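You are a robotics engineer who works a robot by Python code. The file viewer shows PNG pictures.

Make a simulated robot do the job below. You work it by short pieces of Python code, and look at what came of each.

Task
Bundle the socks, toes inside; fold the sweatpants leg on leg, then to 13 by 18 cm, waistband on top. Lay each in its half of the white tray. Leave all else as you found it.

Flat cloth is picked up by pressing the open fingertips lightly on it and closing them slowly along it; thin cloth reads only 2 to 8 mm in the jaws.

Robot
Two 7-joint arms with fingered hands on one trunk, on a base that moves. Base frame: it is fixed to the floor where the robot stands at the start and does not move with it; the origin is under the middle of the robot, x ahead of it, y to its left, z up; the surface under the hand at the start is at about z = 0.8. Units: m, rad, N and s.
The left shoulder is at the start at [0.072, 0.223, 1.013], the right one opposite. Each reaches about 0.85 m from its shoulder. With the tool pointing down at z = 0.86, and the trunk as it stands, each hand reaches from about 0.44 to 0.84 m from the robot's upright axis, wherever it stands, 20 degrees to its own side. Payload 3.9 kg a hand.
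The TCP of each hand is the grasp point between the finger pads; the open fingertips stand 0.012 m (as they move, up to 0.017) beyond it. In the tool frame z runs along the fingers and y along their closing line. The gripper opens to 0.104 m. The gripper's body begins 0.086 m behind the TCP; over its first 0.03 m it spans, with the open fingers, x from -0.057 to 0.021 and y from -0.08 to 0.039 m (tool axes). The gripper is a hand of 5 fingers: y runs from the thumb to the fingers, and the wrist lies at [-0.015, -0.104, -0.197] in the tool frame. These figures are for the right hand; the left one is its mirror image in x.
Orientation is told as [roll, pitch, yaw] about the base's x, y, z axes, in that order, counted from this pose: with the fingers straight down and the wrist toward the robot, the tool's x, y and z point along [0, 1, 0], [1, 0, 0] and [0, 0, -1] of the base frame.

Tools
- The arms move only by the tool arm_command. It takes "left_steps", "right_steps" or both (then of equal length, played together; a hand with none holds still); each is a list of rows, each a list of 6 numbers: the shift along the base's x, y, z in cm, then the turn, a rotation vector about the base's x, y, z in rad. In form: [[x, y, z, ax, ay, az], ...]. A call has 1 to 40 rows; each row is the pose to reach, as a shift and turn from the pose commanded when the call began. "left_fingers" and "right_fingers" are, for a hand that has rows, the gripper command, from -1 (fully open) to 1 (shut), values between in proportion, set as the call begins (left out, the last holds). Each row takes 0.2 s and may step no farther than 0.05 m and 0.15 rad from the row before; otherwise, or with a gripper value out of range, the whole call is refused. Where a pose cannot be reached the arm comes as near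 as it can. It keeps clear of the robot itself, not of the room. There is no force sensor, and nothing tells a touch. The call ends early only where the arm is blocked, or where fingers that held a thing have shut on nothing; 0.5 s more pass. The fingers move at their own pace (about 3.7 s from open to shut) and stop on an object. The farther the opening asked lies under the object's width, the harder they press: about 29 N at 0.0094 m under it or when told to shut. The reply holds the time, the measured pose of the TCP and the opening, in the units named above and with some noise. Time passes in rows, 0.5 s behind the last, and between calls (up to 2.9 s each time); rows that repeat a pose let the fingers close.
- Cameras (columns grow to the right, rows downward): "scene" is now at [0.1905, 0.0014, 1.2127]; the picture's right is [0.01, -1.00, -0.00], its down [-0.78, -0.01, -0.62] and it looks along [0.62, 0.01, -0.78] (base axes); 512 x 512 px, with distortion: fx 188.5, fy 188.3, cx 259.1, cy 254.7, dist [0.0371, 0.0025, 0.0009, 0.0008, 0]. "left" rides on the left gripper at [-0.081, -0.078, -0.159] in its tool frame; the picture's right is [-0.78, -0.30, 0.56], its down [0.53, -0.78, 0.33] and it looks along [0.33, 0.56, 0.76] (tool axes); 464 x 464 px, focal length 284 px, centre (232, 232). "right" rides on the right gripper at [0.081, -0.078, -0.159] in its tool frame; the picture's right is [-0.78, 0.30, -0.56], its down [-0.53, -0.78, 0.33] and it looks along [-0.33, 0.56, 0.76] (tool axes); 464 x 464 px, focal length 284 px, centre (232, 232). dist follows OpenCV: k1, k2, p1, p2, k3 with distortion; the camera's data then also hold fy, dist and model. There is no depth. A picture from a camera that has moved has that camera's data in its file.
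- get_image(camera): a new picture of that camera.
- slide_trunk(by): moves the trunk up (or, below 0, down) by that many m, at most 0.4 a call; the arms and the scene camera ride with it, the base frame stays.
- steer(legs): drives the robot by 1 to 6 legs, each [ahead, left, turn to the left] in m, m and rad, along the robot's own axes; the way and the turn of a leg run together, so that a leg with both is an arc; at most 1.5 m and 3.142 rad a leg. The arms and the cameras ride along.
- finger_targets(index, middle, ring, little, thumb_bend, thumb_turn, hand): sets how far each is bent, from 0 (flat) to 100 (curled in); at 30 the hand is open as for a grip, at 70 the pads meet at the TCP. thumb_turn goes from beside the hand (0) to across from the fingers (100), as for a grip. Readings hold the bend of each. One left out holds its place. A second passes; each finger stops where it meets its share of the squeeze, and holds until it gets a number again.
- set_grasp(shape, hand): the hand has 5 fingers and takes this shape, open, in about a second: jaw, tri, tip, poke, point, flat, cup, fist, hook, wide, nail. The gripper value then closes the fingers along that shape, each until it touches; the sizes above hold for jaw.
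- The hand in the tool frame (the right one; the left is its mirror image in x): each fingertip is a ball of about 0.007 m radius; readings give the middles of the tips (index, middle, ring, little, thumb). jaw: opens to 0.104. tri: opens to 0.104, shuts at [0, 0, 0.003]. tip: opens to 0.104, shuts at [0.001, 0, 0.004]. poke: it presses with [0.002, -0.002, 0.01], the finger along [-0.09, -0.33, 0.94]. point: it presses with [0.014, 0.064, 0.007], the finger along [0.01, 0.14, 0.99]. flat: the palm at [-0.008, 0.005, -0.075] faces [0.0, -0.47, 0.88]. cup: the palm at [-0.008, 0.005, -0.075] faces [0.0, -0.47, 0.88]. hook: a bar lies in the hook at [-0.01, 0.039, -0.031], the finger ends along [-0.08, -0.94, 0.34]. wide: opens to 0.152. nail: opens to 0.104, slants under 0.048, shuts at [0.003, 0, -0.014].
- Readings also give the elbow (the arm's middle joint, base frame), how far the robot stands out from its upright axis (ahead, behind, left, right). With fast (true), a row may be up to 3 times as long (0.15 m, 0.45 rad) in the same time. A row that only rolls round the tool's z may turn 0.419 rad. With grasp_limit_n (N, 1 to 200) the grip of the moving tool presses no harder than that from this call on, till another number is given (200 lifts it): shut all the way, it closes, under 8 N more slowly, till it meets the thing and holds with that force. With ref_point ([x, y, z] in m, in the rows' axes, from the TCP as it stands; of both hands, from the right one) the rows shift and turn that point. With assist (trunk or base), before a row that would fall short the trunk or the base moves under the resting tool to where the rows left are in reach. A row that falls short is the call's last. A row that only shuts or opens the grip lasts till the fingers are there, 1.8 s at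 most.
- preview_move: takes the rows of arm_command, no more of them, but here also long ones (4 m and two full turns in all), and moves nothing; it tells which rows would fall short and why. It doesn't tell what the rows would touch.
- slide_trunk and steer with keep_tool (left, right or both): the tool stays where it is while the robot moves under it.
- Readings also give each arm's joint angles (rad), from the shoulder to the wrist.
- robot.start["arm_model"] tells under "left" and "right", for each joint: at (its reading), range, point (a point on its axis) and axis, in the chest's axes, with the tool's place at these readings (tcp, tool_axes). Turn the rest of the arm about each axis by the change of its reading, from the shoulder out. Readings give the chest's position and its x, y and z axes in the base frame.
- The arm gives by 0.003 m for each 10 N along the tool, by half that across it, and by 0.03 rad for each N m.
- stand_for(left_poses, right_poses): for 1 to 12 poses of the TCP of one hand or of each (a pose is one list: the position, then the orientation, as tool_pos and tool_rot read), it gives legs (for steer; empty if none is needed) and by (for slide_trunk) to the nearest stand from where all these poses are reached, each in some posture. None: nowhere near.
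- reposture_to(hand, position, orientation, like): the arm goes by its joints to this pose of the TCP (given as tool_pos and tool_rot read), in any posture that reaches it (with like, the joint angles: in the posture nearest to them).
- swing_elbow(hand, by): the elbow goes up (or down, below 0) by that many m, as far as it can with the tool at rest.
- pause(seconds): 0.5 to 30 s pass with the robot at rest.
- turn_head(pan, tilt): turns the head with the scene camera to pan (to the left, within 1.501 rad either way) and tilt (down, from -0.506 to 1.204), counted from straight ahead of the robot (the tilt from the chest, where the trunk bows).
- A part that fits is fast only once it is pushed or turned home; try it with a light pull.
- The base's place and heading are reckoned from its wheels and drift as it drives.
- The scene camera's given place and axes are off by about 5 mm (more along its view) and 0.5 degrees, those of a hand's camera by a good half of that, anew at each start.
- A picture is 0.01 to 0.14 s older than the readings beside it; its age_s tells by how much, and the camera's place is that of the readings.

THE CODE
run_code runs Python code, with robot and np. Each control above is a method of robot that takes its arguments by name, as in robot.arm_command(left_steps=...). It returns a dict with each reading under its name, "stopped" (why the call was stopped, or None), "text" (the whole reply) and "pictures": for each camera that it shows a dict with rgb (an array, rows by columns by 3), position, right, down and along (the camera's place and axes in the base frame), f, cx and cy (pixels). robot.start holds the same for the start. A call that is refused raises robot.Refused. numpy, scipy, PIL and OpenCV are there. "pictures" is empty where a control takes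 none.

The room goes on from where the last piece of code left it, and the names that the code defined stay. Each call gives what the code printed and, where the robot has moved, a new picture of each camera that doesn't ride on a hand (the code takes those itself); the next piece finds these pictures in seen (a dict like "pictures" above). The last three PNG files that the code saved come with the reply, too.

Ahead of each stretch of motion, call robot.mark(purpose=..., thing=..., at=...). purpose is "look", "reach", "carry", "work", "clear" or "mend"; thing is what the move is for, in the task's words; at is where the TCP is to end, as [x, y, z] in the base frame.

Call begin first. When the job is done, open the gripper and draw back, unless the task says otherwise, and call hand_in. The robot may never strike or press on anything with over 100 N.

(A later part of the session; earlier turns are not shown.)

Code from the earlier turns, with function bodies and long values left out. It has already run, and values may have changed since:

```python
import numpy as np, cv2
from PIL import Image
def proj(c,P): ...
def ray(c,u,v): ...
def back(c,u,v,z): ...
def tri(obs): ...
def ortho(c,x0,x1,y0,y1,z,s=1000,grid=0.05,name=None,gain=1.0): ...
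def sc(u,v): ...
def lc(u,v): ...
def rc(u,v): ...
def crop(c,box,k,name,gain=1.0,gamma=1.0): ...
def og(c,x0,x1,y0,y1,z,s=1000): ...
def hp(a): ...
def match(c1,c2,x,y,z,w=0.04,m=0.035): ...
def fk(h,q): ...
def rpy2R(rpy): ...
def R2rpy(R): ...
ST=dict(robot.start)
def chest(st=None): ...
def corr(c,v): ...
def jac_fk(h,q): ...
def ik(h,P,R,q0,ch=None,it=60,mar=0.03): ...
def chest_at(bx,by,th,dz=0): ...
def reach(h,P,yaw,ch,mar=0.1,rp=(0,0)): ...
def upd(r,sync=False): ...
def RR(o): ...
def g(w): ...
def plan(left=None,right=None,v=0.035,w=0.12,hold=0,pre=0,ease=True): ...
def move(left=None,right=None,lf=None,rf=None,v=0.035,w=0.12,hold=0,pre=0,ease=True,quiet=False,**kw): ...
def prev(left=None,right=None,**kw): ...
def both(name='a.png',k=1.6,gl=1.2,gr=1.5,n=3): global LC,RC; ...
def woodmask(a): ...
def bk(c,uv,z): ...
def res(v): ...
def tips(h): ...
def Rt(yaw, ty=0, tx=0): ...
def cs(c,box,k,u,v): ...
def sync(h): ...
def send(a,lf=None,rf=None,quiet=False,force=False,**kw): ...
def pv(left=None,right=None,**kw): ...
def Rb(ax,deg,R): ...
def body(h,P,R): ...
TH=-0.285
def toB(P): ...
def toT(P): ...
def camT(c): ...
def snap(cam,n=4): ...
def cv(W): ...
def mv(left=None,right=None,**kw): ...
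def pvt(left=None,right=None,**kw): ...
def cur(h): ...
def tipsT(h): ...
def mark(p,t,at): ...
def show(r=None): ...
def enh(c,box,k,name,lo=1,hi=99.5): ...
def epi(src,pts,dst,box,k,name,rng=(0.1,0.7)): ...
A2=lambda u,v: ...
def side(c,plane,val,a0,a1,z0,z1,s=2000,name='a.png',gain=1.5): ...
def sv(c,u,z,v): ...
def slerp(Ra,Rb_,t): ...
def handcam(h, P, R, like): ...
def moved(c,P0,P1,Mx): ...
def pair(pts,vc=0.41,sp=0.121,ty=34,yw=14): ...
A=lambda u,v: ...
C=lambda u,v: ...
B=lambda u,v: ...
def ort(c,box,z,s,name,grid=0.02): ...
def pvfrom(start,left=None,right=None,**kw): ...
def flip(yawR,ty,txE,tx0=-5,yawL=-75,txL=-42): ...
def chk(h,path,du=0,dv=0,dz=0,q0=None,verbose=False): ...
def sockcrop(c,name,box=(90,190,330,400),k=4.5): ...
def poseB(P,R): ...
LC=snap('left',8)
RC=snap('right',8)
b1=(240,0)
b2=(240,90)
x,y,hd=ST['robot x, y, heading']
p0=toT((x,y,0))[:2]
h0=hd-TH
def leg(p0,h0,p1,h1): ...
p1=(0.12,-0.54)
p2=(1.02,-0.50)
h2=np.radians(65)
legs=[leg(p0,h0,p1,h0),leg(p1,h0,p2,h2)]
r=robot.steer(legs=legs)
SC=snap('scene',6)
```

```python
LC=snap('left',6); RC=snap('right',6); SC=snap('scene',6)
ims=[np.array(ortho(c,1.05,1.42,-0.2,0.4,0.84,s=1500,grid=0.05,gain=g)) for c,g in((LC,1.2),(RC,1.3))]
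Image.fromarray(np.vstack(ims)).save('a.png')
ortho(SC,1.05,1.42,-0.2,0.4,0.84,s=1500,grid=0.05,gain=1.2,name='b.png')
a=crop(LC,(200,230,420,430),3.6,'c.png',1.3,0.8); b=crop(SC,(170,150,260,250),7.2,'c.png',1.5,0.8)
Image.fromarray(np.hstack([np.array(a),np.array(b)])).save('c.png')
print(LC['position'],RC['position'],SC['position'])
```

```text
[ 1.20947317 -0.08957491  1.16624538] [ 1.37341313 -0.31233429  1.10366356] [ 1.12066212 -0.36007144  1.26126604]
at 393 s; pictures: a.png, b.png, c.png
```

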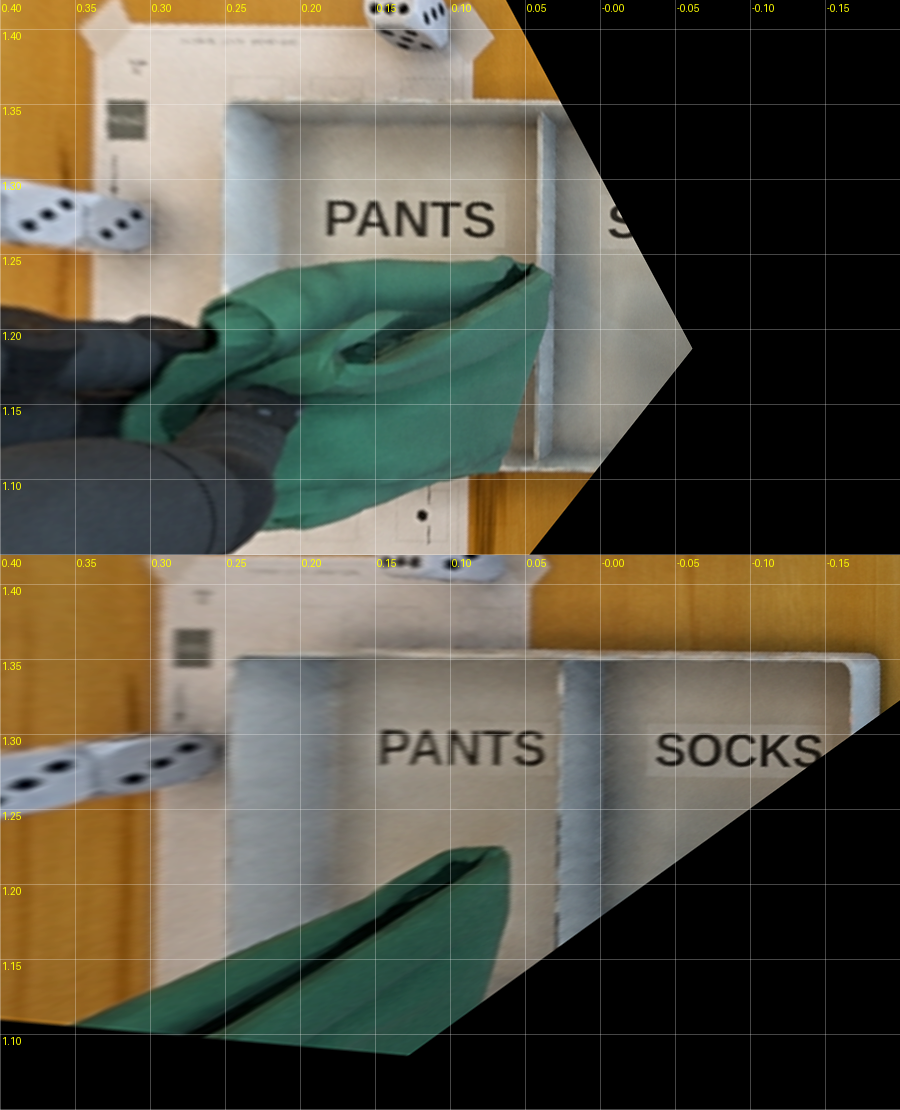

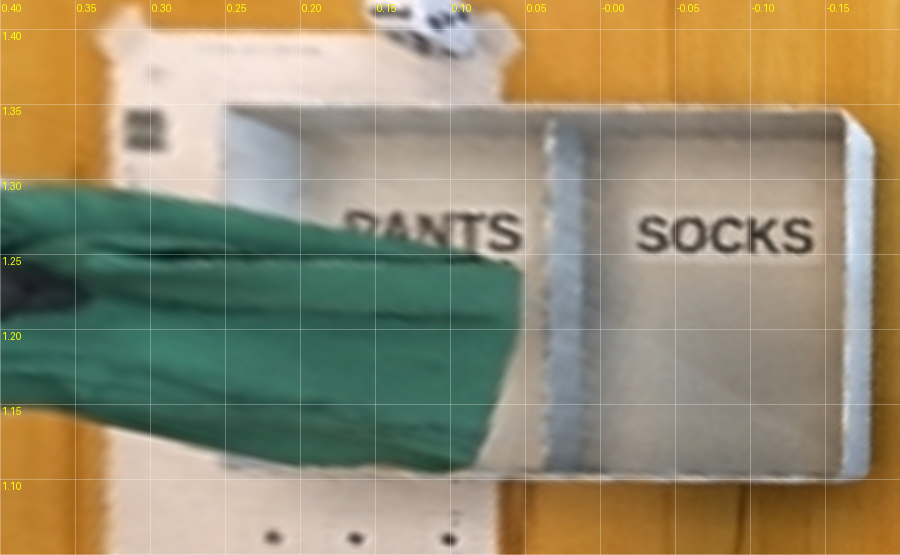

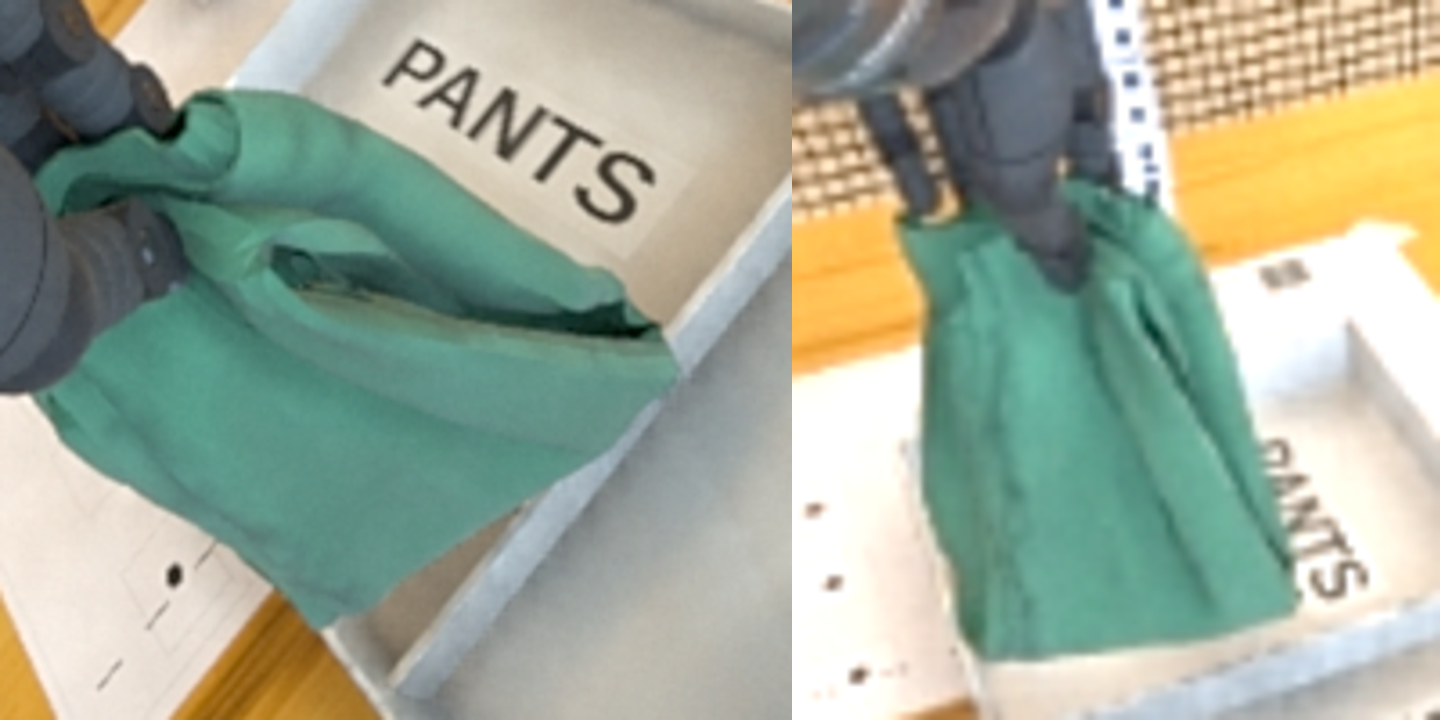

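```python
yl=-7
mark('carry','sweatpants, into the PANTS half',(1.178,0.137,0.838))
w0=[((1.26,0.10,1.03),Rt(28,0,-19)),((1.318,0.136,1.015),Rt(yl,0,-24))]
w1=[((1.322,0.136,0.968),Rt(yl,0,-26)),((1.285,0.136,0.95),Rt(yl,0,-32)),((1.235,0.136,0.92),Rt(yl,0,-36)),((1.195,0.136,0.875),Rt(yl,0,-30)),((1.18,0.136,0.838),Rt(yl,0,-20))]
if pvt(w0+w1):
    mv(w0,v=0.025,w=0.11)
    robot.pause(seconds=0.6) if False else None
    both('a.png',gl=1.1,gr=1.4); SC=snap('scene',4)
    ims=[np.array(ortho(c,1.05,1.42,-0.05,0.35,0.85,s=1500,grid=0.05,gain=g)) for c,g in((LC,1.2),(RC,1.3))]
    Image.fromarray(np.hstack(ims)).save('b.png')
    print(LC['position'],RC['position'],np.round(toT(ST['left_elbow']),3))
```

```text
20 rows: left hand would fall short: row 12, 13 (row 12: the arm is stretched; short by 0.012 m and 0.035 rad; another posture of the arm reaches the last pose; with assist the robot looks for a place from which the rows are in reach)
at 393 s; pictures: scene
```

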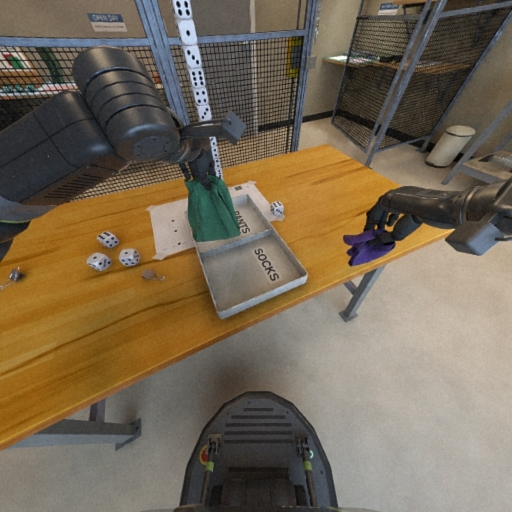

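```python
def pantsw(yl,t0,ue=1.318,vv=0.136):
    w0=[((1.26,0.10,1.03),Rt(28,0,(-15+t0)/2)),((ue,vv,1.015),Rt(yl,0,t0))]
    w1=[((ue+0.003,vv,0.968),Rt(yl,0,t0-1)),((1.285,vv,0.95),Rt(yl,0,-32)),((1.235,vv,0.92),Rt(yl,0,-36)),((1.195,vv,0.875),Rt(yl,0,-30)),((1.18,vv,0.838),Rt(yl,0,-20))]
    return w0,w1
for yl,t0,ue in ((-7,-32,1.31),(-3,-26,1.318),(0,-26,1.318),(-3,-32,1.31),(2,-30,1.312)):
    w0,w1=pantsw(yl,t0,ue); print(yl,t0,ue,end=' '); pvt(w0+w1)
for yw in (90,75,105):
    print(yw,end=' '); pvt(right=[((1.33,-0.10,0.95),Rt((yw+91)/2,0,-16)),((1.24,-0.03,0.90),Rt(yw,0,-18)),((1.235,-0.04,0.86),Rt(yw,0,-22)),((1.235,-0.07,0.83),Rt(yw,0,-25))])
```

```text
-7 -32 1.31 20 rows: every row is in reach
-3 -26 1.318 20 rows: every row is in reach
0 -26 1.318 20 rows: every row is in reach
-3 -32 1.31 20 rows: every row is in reach
2 -30 1.312 19 rows: every row is in reach
90 12 rows: right hand would fall short: row 12 (row 12: joint 5 at its end (1 is at the shoulder); short by 0.015 m and 0.017 rad; another posture of the arm reaches the last pose; with assist the robot looks for a place from which the rows are in reach)
75 12 rows: every row is in reach
105 12 rows: every row is in reach
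at 393 s; pictures: scene
```

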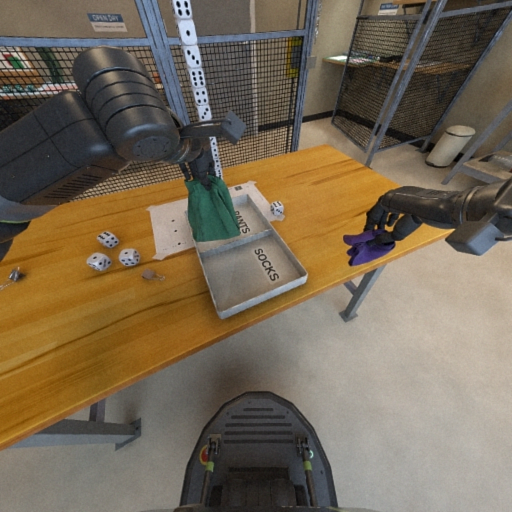

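```python
w0,w1=pantsw(-5,-32,1.308)
mv(w0,v=0.025,w=0.11)
both('a.png',gl=1.1,gr=1.4); SC=snap('scene',4)
ims=[np.array(ortho(c,1.05,1.42,-0.05,0.35,0.85,s=1300,grid=0.05,gain=g)) for c,g in((LC,1.2),(RC,1.3),(SC,1.2))]
Image.fromarray(np.hstack(ims)).save('b.png')
print(LC['position'],RC['position'],np.round(toT(ST['left_elbow']),3))
```

```text
left [1.3078 0.1364 1.0137] [ -1. -32.  -5.] w 0.0 err [-0.2  0.4 -1.3] q [ 1.56  0.33 -0.8   0.92  1.85 -1.12 -0.86]
right [ 1.4531 -0.1985  0.9716] [ -0. -14.  91.] w 0.0 err [ 1.5 -0.8 -3.5] q [ 1.01  1.19 -0.38  2.33 -1.89  1.33 -2.66]
clock 396.4 stopped None base [ 1.012 -0.522] 1.131 chest [ 1.056 -0.486  1.072]
[1.1473641  0.07148392 1.10910785] [ 1.37338445 -0.31223884  1.103663  ] [ 0.884 -0.059  1.025]
at 400 s; pictures: scene, a.png, b.png
```

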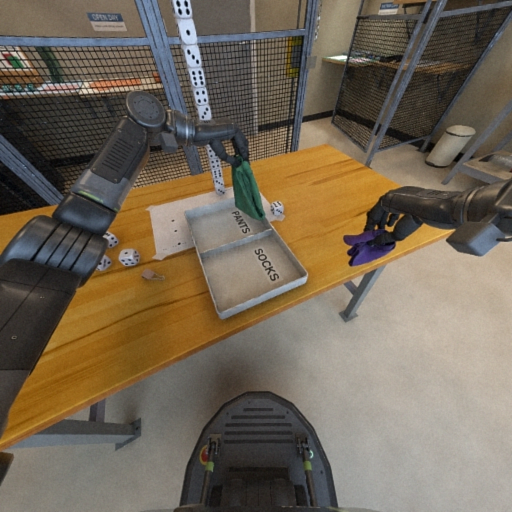

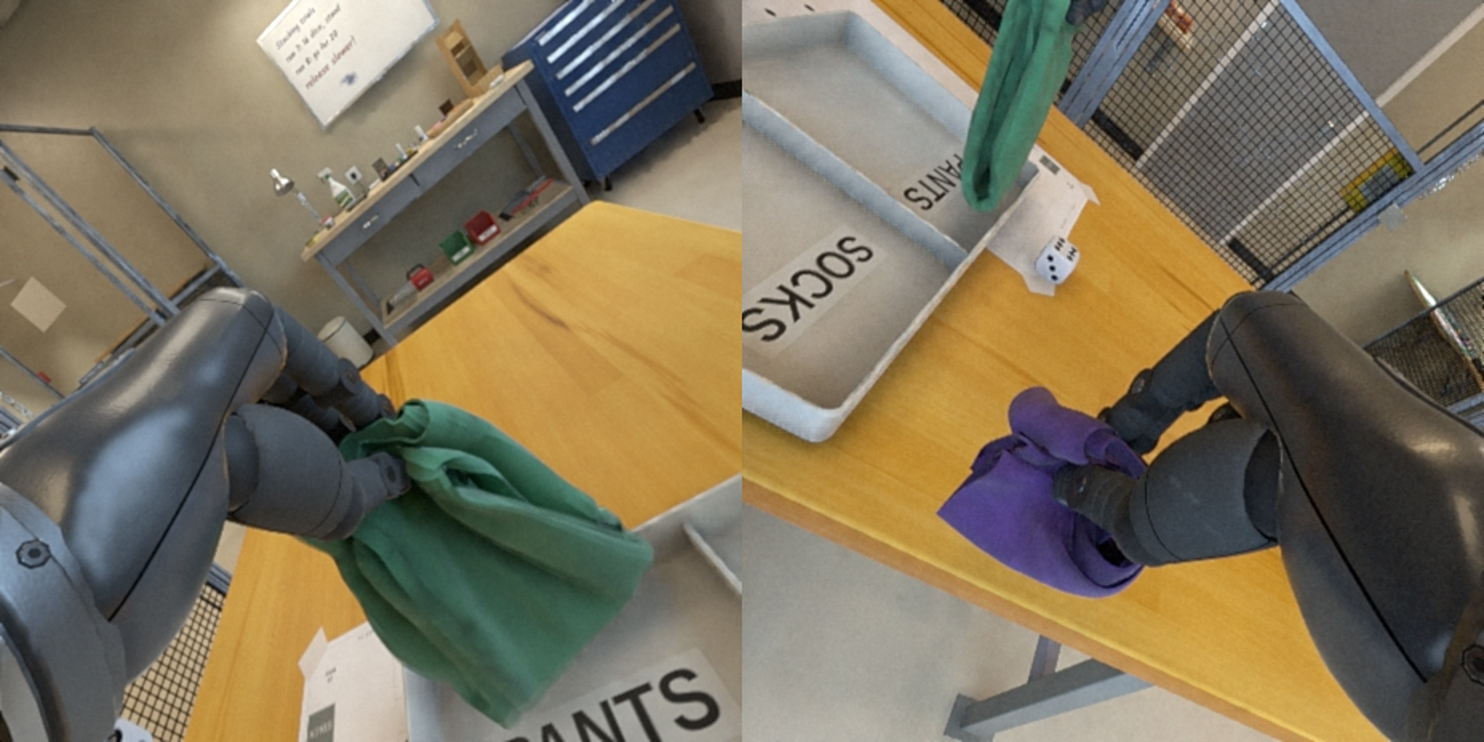

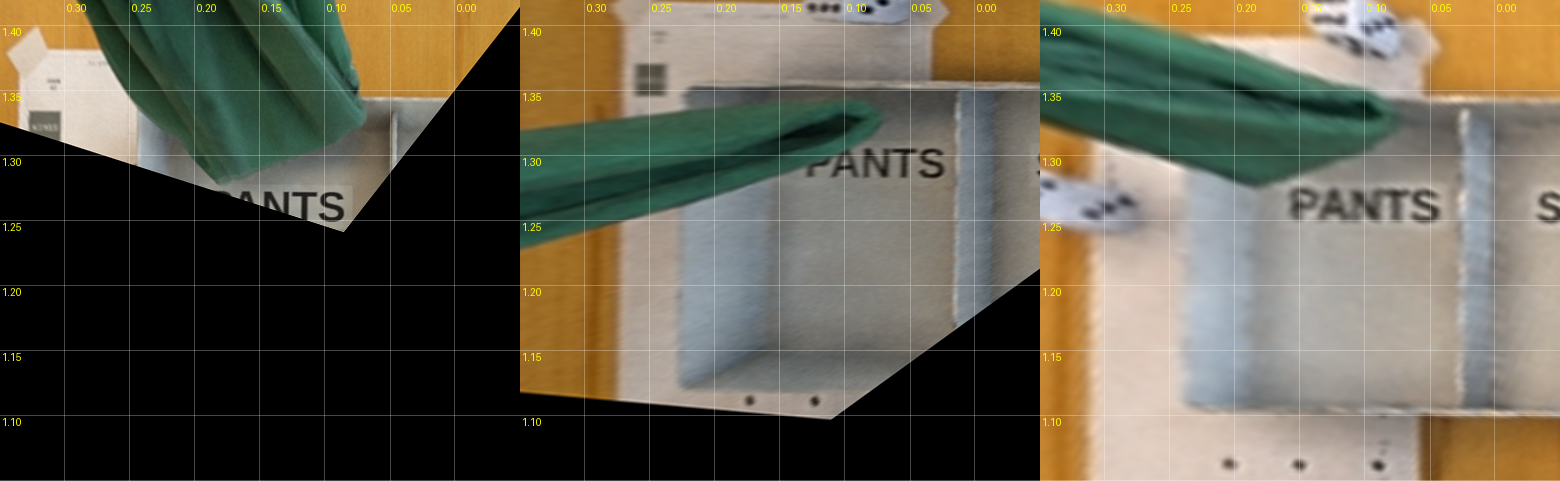

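```python
RC=snap('right',6); SC=snap('scene',10)
sockcrop(RC,'a.png',(100,220,280,390),5.5)
a=SC['rgb'][215:275,335:410].astype(float); o=np.clip((a/255.)**0.6*1.7-0.15,0,1)
Image.fromarray((o*255).astype(np.uint8)).resize((75*13,60*13),Image.BICUBIC).save('b.png')
print(tipsT('right'))
```

```text
[[ 1.447 -0.191  0.968]
 [ 1.461 -0.194  0.969]
 [ 1.48  -0.198  0.972]
 [ 1.495 -0.199  0.984]
 [ 1.444 -0.21   0.966]]
at 400 s; pictures: a.png, b.png
```

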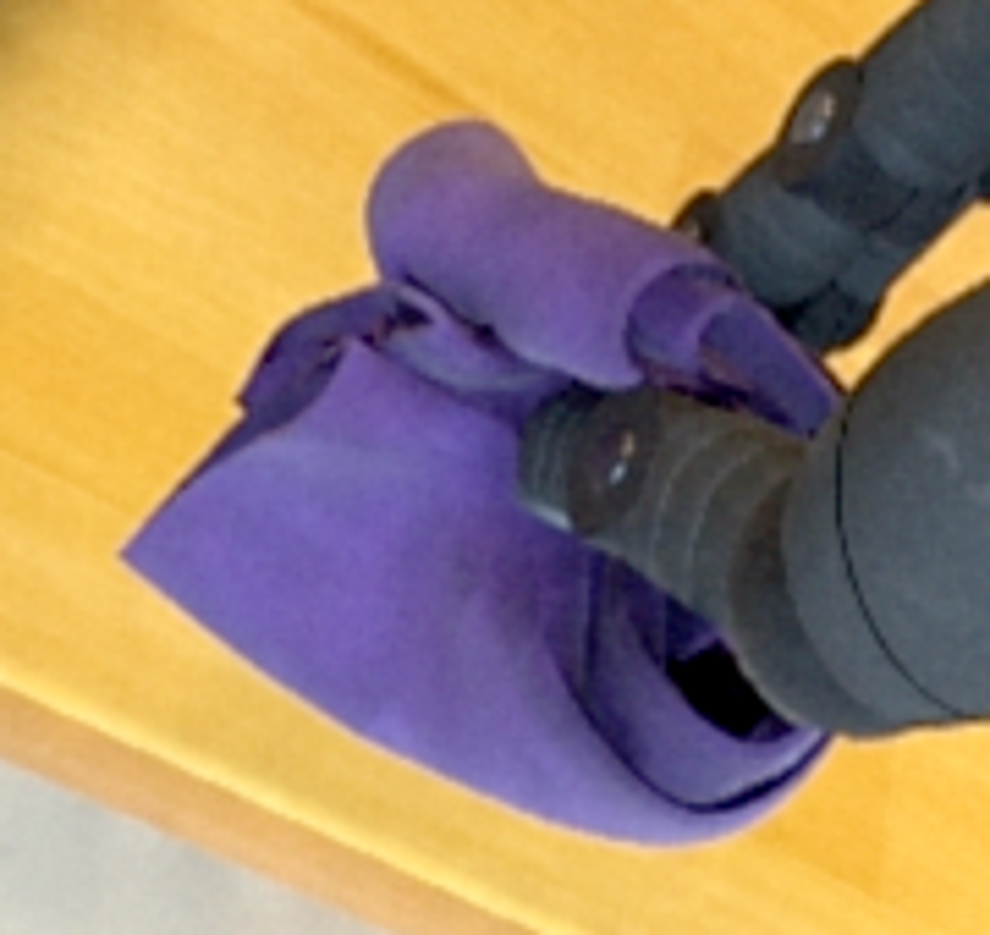

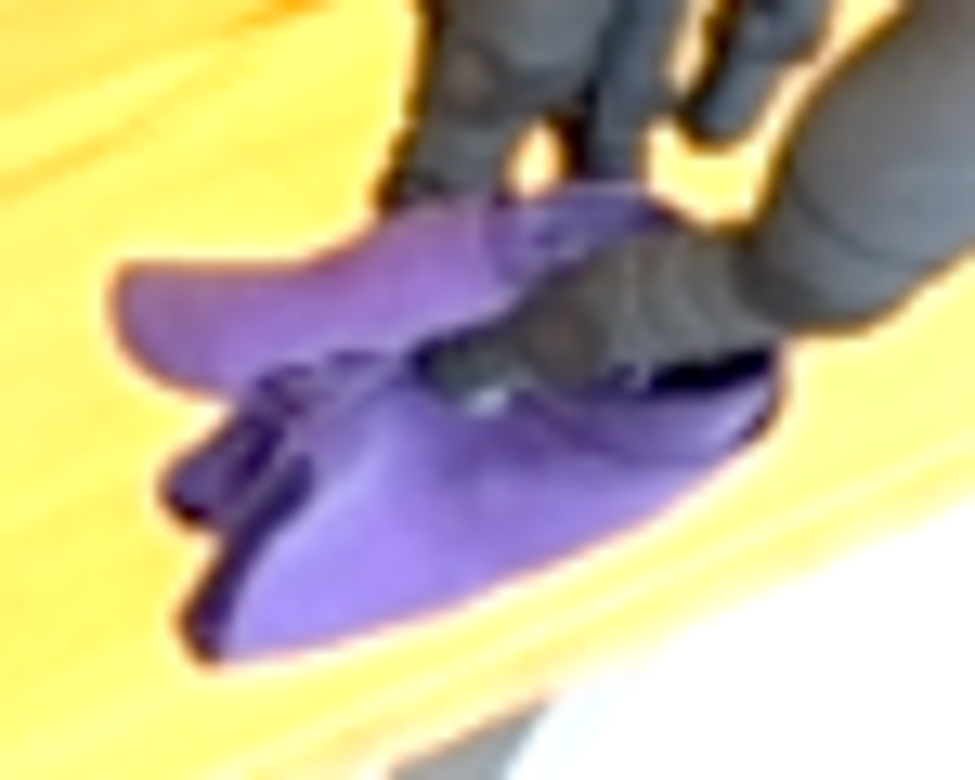

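```python
b1=(100,220);b2=(335,215)
P_,R_=toT(ST['right_tool_pos']),cur('right')[1]
for n,a,b in [('low cuff corner',(122,553),(210,660)),('upper cuff corner',(238,405),(195,525)),('cuff top corner',(352,338),(300,425)),('nose far',(440,130),(120,275)),('nose near',(632,375),(490,265)),('fold bottom',(660,845),(690,480))]:
    P,e=tri([cs(RC,b1,5.5,*a),cs(SC,b2,13,*b)]); print(n,np.round(P-P_,3),e)
```

```text
low cuff corner [-0.039 -0.019 -0.07 ] [array([ 1.5, -2.1]), array([0.3, 0.7])]
upper cuff corner [-0.038 -0.004 -0.05 ] [array([ 2. , -2.3]), array([0.3, 0.9])]
cuff top corner [-0.037 -0.009 -0.018] [array([ 1.6, -1.6]), array([0.1, 0.6])]
nose far [-0.034  0.033 -0.024] [array([ 2.7, -2.3]), array([0. , 1.2])]
nose near [-0.012 -0.01   0.006] [array([ 3.5, -3.2]), array([0. , 1.4])]
fold bottom [ 0.029 -0.038 -0.037] [array([ 1.2, -2.2]), array([0.3, 0.7])]
at 400 s; pictures: none, as the robot has not moved
```

```python
def sockw(yw,te,c=(1.228,-0.062)):
    y=np.array([np.cos(np.radians(yw)),np.sin(np.radians(yw)),0]); c=np.array([c[0],c[1],0])
    at=lambda s,z: c+s*y+(0,0,z)
    w0=[((1.34,-0.10,0.96),Rt((yw+91)/2,0,-20)),(at(0.068,0.905),Rt(yw,0,te+2))]
    w1=[(at(0.066,0.872),Rt(yw,0,te)),(at(0.04,0.855),Rt(yw,0,te)),(at(0.012,0.838),Rt(yw,0,te)),(at(-0.004,0.827),Rt(yw,0,te+4))]
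    w2=[(at(-0.004,0.836),Rt(yw,0,te+10)),(at(-0.004,0.87),Rt(yw,0,te+14)),(at(-0.02,0.92),Rt(yw,0,te+18))]
    return w0,w1,w2
for yw in (105,115,75,65):
    for te in (-34,-28):
        print(yw,te,end=' '); pvt(right=sum(sockw(yw,te),[]))
print(body('right',(1.229,-0.066,0.827),Rt(105,0,-28)))
```

```text
105 -34 17 rows: every row is in reach
105 -28 17 rows: every row is in reach
115 -34 18 rows: every row is in reach
115 -28 18 rows: every row is in reach
75 -34 17 rows: every row is in reach
75 -28 17 rows: every row is in reach
65 -34 16 rows: every row is in reach
65 -28 16 rows: every row is in reach
{'wrist': [1.291, -0.24, 0.952], 'cam': [1.188, -0.226, 0.931], 'knI': [1.204, -0.066, 0.91], 'knL': [1.284, -0.049, 0.908], 'pipI': [1.204, -0.044, 0.881], 'pipL': [1.274, -0.032, 0.883], 'thb': [1.245, -0.163, 0.866], 'ring': [1.255, -0.054, 0.829], 'little': [1.271, -0.056, 0.84]}
at 400 s; pictures: scene
```

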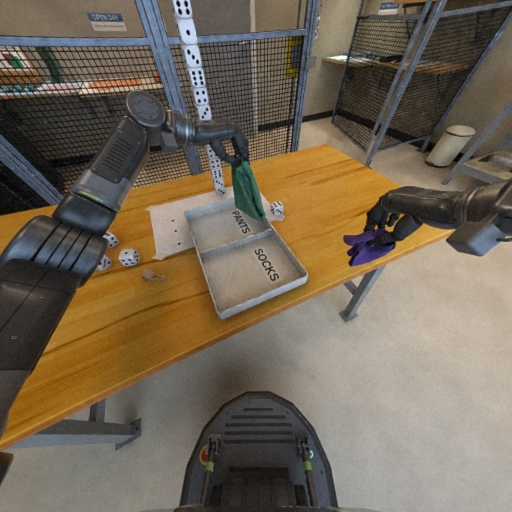

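```python
w0,w1,w2=sockw(103,-32,(1.228,-0.055))
mark('carry','socks, into the SOCKS half',w1[-1][0])
ww=w0+[(p,r_,0.016) for p,r_ in w1]
mv(right=ww,v=0.035)
RC=snap('right',4); SC=snap('scene',8)
sockcrop(RC,'a.png',(90,190,330,400),4.3)
crop(SC,(190,210,340,330),7,'b.png',1.5,0.7)
print(tipsT('right'))
```

```text
left [1.3077 0.1363 1.0138] [ -1. -32.  -5.] w 0.0 err [-0.3  0.3 -1.2] q [ 1.55  0.33 -0.8   0.92  1.84 -1.11 -0.85]
right [ 1.2309 -0.0592  0.8307] [  0. -29. 103.] w 0.0 err [ 2.  -0.3  3.7] q [ 0.8   0.49 -0.92  2.19 -2.87  1.08 -2.56]
clock 404.2 stopped None base [ 1.012 -0.522] 1.131 chest [ 1.054 -0.484  1.072]
[[ 1.222 -0.053  0.83 ]
 [ 1.24  -0.054  0.827]
 [ 1.257 -0.053  0.83 ]
 [ 1.273 -0.053  0.842]
 [ 1.222 -0.069  0.823]]
at 410 s; pictures: scene, a.png, b.png
```

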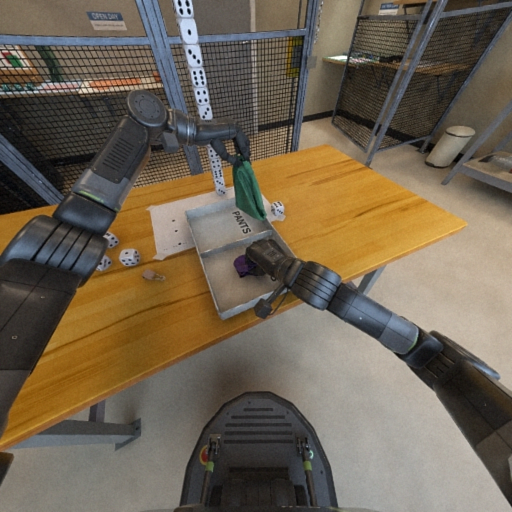

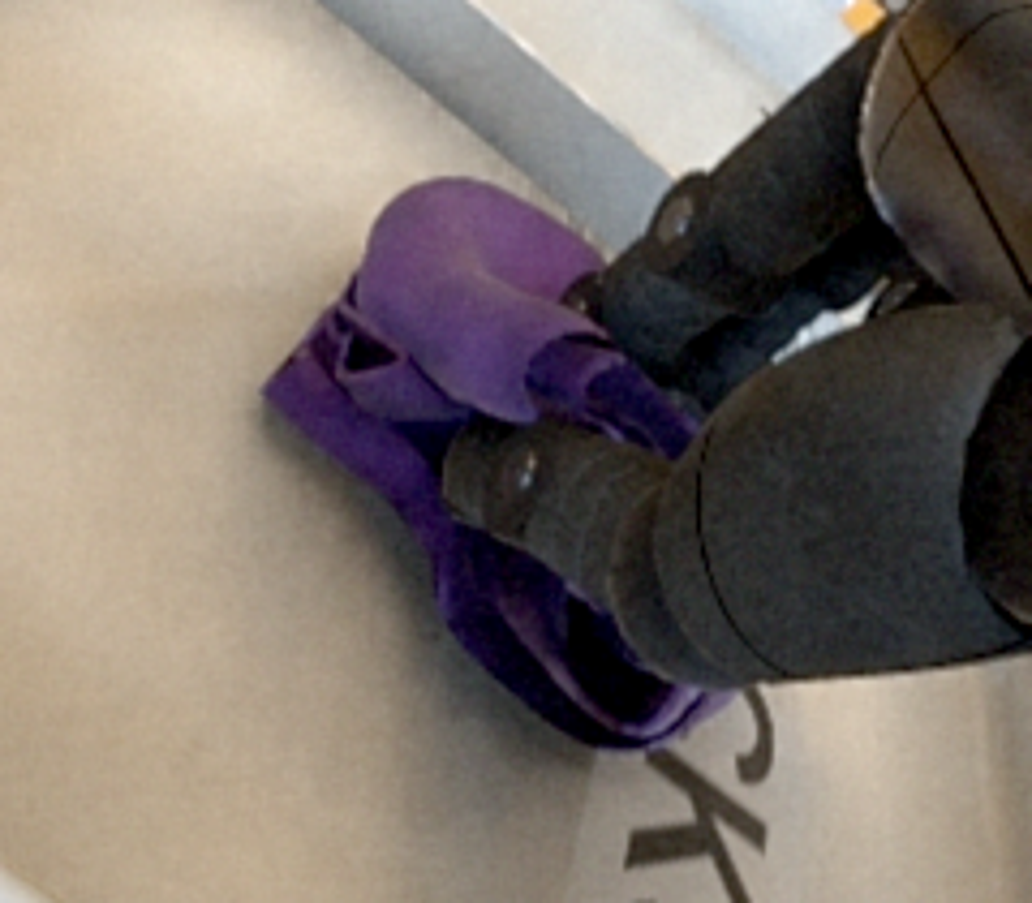

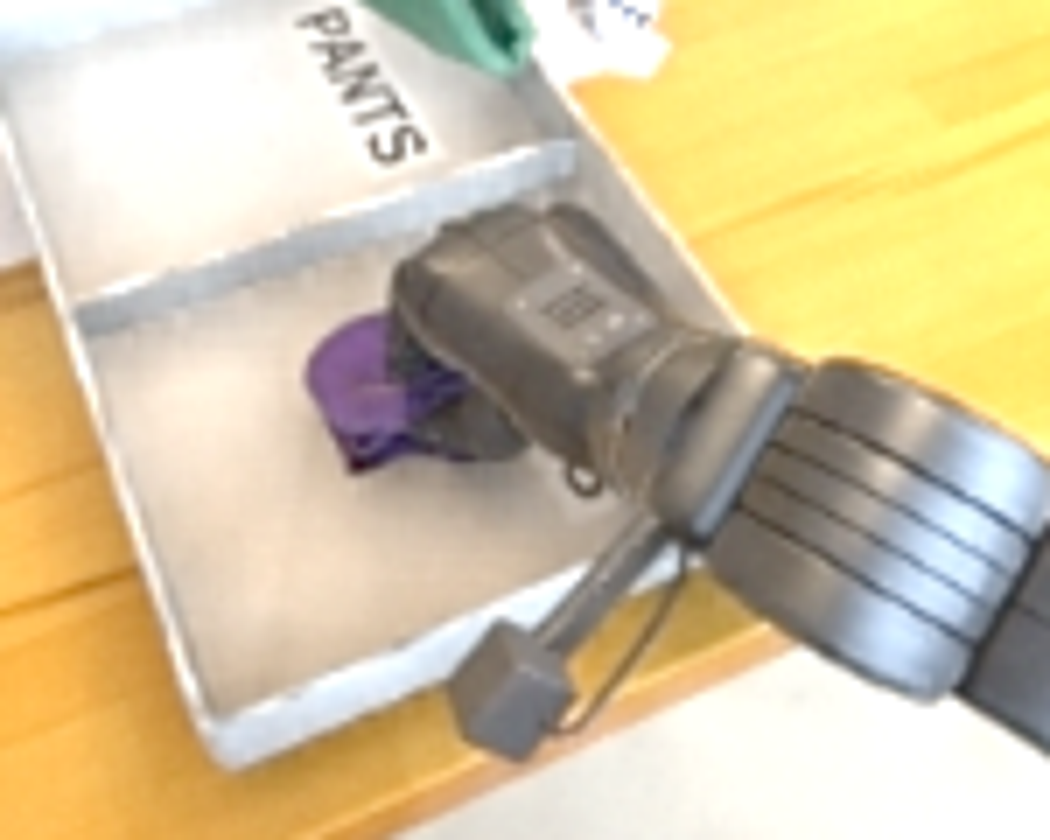

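```python
yw=103; y=np.array([np.cos(np.radians(yw)),np.sin(np.radians(yw)),0]); P=np.array((1.229,-0.059,0.0))
w2=[(P-0.018*y+(0,0,0.831),Rt(yw,0,-16),0.0026),(P-0.020*y+(0,0,0.87),Rt(yw,0,-12),0.014),((1.28,-0.11,0.925),Rt(102,0,-12)),((1.39,-0.15,0.945),Rt(100,0,-12))]
mark('clear','socks',w2[-1][0])
if pvt(right=w2):
    mv(right=w2,rf=0.046,v=0.035)
    RC=snap('right',6); SC=snap('scene',10)
    crop(RC,(0,0,464,464),2,'a.png',1.5,0.75)
    crop(SC,(190,210,340,330),7,'b.png',1.5,0.7)
```

```text
17 rows: every row is in reach
left [1.3089 0.1326 1.0161] [ -0. -32.  -6.] w 0.0 err [ 0.9 -3.4  1.1] q [ 1.55  0.33 -0.79  0.92  1.85 -1.12 -0.86]
right [ 1.3923 -0.1512  0.9426] [ -0. -12. 100.] w 0.0442 err [ 2.3 -1.2 -2.4] q [ 1.09  0.9  -0.55  2.27 -2.    1.42 -2.72]
clock 414.9 stopped None base [ 1.011 -0.522] 1.131 chest [ 1.056 -0.486  1.072]
at 415 s; pictures: scene, a.png, b.png
```

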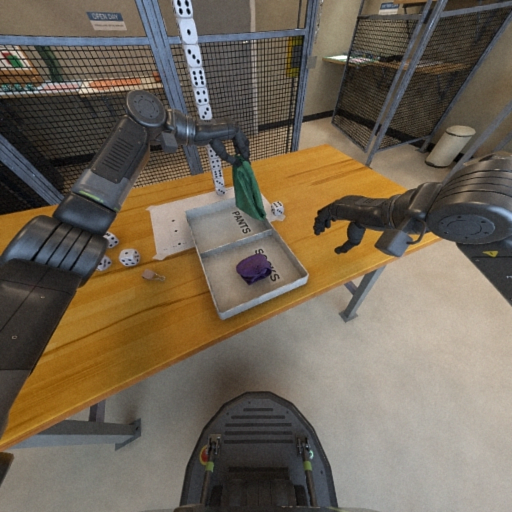

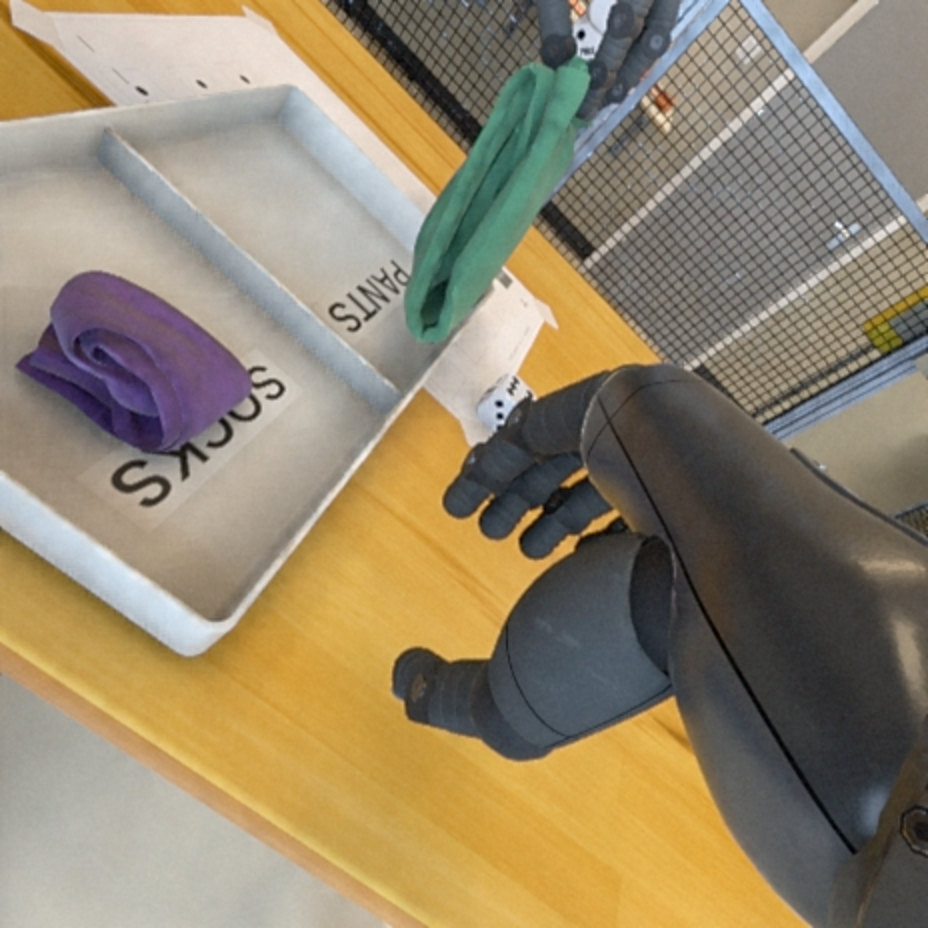

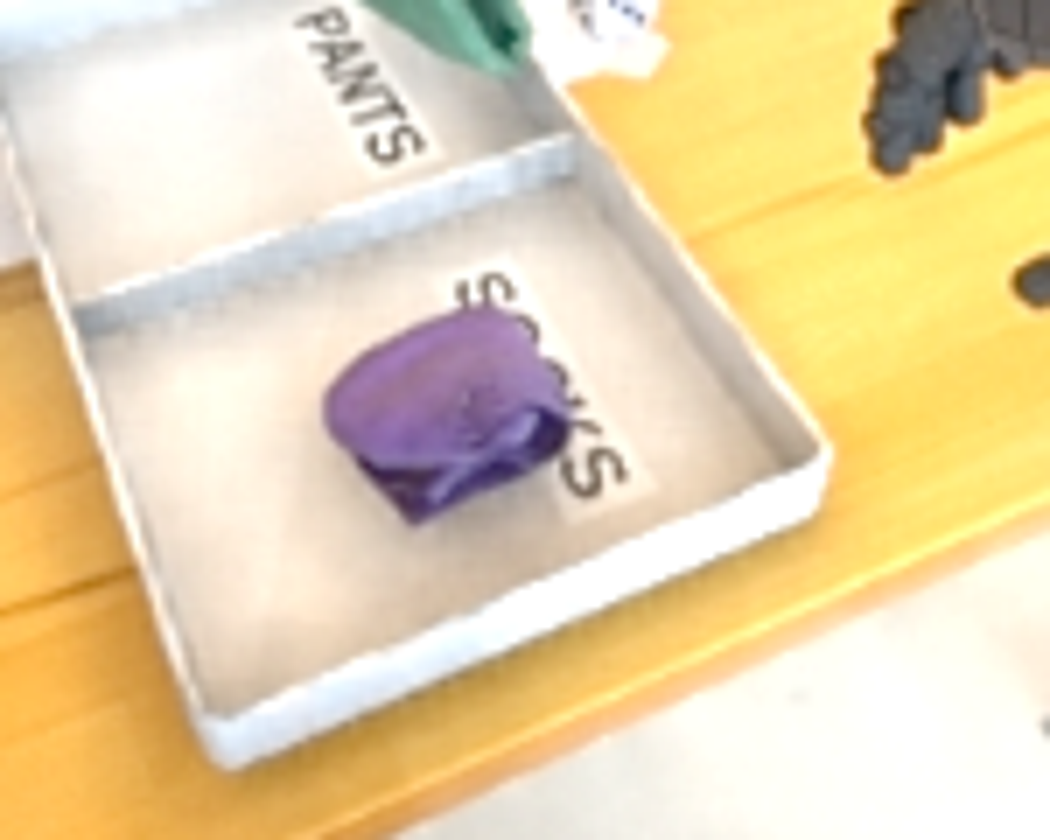

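```python
mark('carry','sweatpants, into the PANTS half',(1.178,0.137,0.838))
r=robot.steer(legs=[[0.06,0,0]],keep_tool='left'); upd(r,True); print(r['stopped']); show()
w0=[((1.328,0.140,1.012),Rt(-14,0,-22))]
w1=[((1.332,0.140,0.968),Rt(-14,0,-23)),((1.29,0.14,0.952),Rt(-10,0,-30)),((1.235,0.138,0.92),Rt(-5,0,-35)),((1.195,0.137,0.875),Rt(-2,0,-30)),((1.18,0.137,0.838),Rt(0,0,-20))]
if pvt(w0+w1):
    mv(w0,v=0.008,w=0.05)
    both('a.png',gl=1.1,gr=1.4,n=4); SC=snap('scene',4)
    ims=[np.array(ortho(c,1.05,1.42,-0.05,0.35,0.85,s=1300,grid=0.05,gain=g)) for c,g in((LC,1.2),(RC,1.3),(SC,1.2))]
    Image.fromarray(np.hstack(ims)).save('b.png')
    print(LC['position'],RC['position'],SC['position'],np.round(toT(ST['left_elbow']),3))
```

```text
None
left [1.3089 0.1342 1.0162] [ -0. -32.  -5.] w 0.0 err [0. 0. 0.] q [ 1.49  0.42 -0.85  1.17  1.83 -1.03 -0.7 ]
right [ 1.4169 -0.0977  0.943 ] [ -0. -12. 100.] w 0.0442 err [0. 0. 0.] q [ 1.08  0.89 -0.55  2.17 -2.    1.39 -2.78]
clock 417.7 stopped None base [ 1.04 -0.47] 1.131 chest [ 1.061 -0.45   1.07 ]
11 rows: every row is in reach
left [1.3277 0.1409 1.0094] [ -0. -22. -14.] w 0.0 err [-0.3  0.9 -2.6] q [ 1.66  0.22 -0.9   0.76  1.85 -1.3  -0.92]
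right [ 1.4178 -0.0976  0.9426] [ -0. -12. 100.] w 0.0442 err [ 0.9  0.1 -0.4] q [ 1.08  0.89 -0.55  2.17 -2.    1.39 -2.79]
clock 420.9 stopped None base [ 1.04 -0.47] 1.131 chest [ 1.061 -0.45   1.069]
[1.17686407 0.09694659 1.12916897] [ 1.35605945 -0.21753362  1.0789859 ] [ 1.12161212 -0.32659792  1.26227288] [ 0.947 -0.011  1.055]
at 422 s; pictures: scene, a.png, b.png
```

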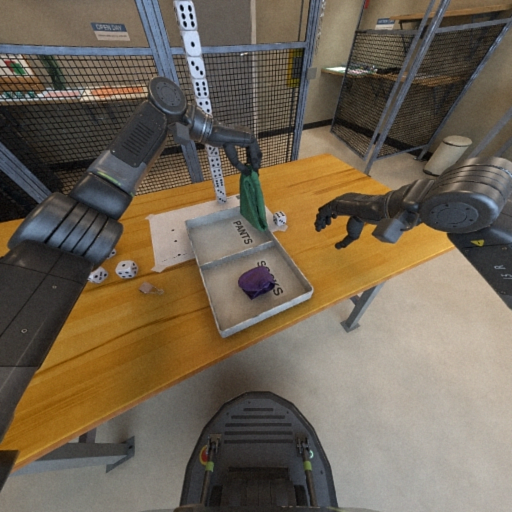

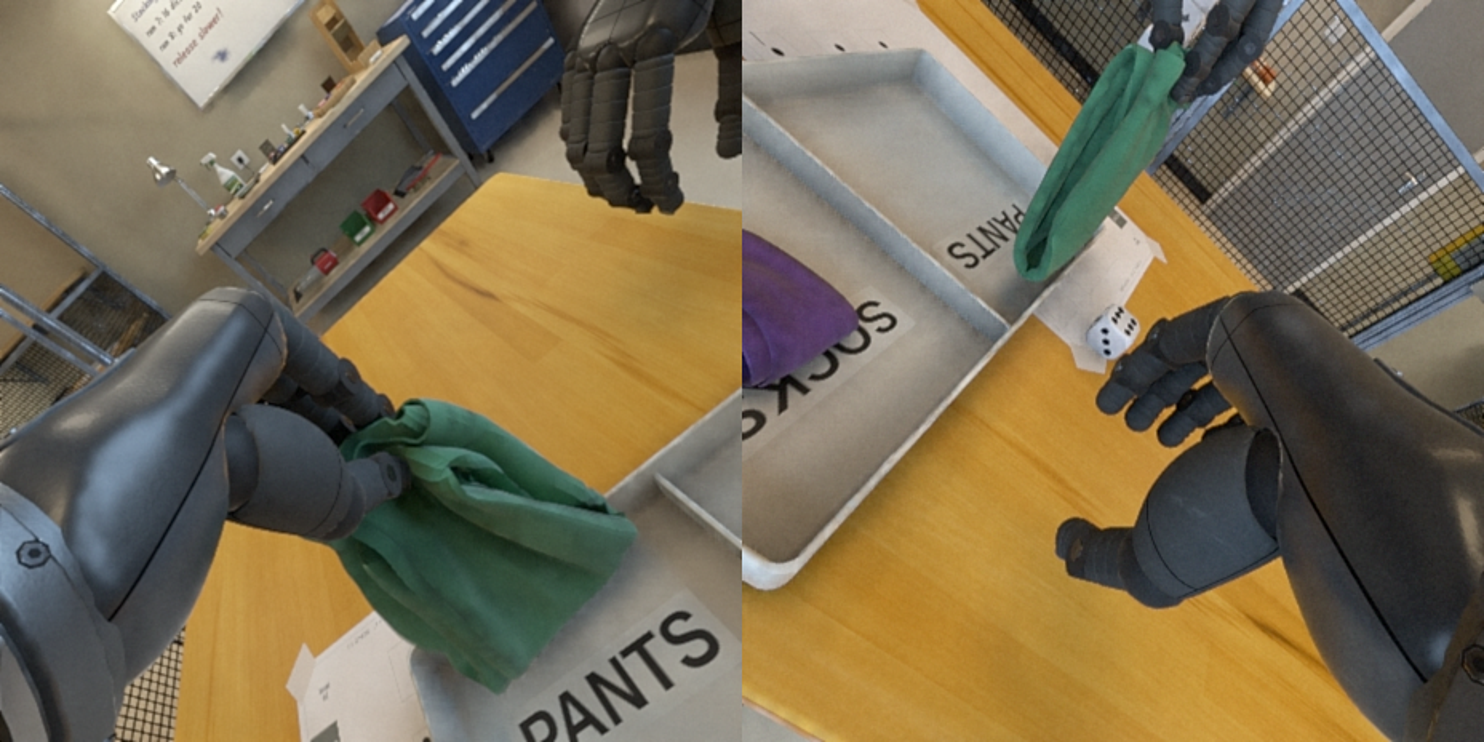

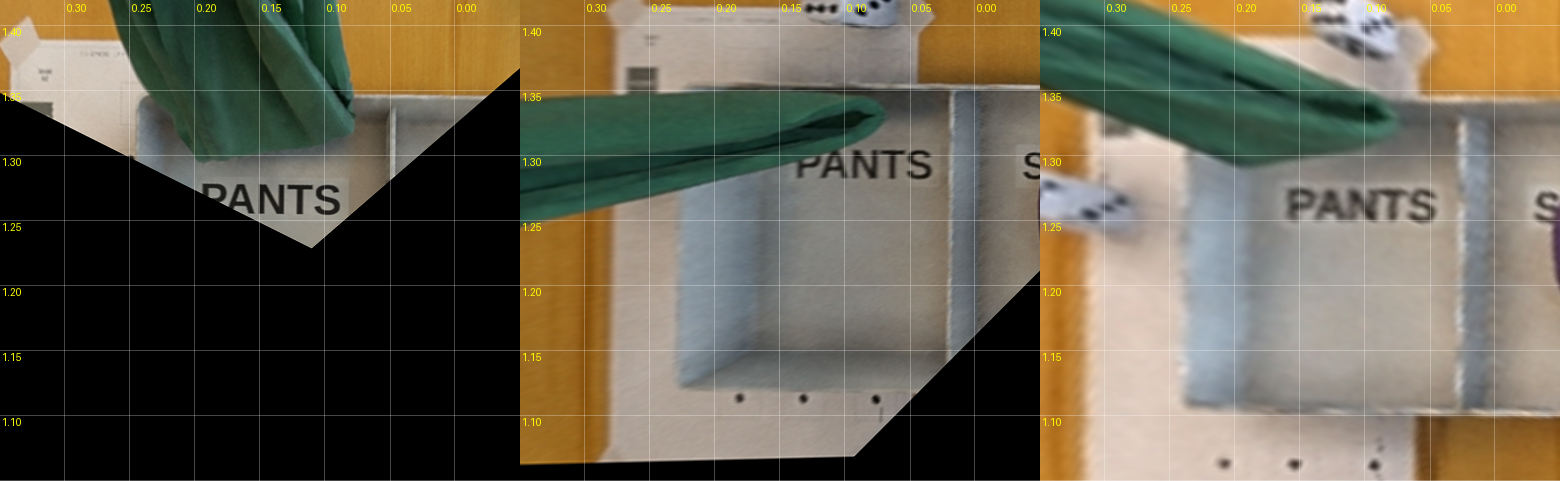

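```python
w1=[((1.331,0.141,0.99),Rt(-16,0,-22)),((1.325,0.141,0.966),Rt(-16,0,-24)),((1.285,0.141,0.955),Rt(-12,0,-30)),((1.235,0.140,0.926),Rt(-6,0,-35))]
w2=[((1.192,0.139,0.88),Rt(-2,0,-30)),((1.172,0.138,0.842),Rt(0,0,-20))]
if pvt(w1+w2):
    mv(w1,v=0.016)
    both('a.png',gl=1.1,gr=1.4,n=4); SC=snap('scene',4)
    ims=[np.array(ortho(c,1.05,1.42,-0.05,0.35,0.81,s=1300,grid=0.05,gain=g)) for c,g in((LC,1.2),(RC,1.3),(SC,1.2))]
    Image.fromarray(np.hstack(ims)).save('b.png')
    crop(RC,(60,0,300,220),4,'c.png',1.6,0.8)
```

```text
9 rows: every row is in reach
left [1.2346 0.1407 0.9229] [ -0. -35.  -6.] w 0.0 err [-0.4  0.7 -3.1] q [ 1.21  0.59 -0.74  1.31  1.93 -1.01 -0.92]
right [ 1.4179 -0.0976  0.9426] [ -0. -12. 100.] w 0.0442 err [ 1.   0.1 -0.4] q [ 1.08  0.9  -0.55  2.17 -2.    1.38 -2.79]
clock 424.4 stopped None base [ 1.04 -0.47] 1.131 chest [ 1.06 -0.45  1.07]
at 425 s; pictures: scene, a.png, b.png, c.png
```

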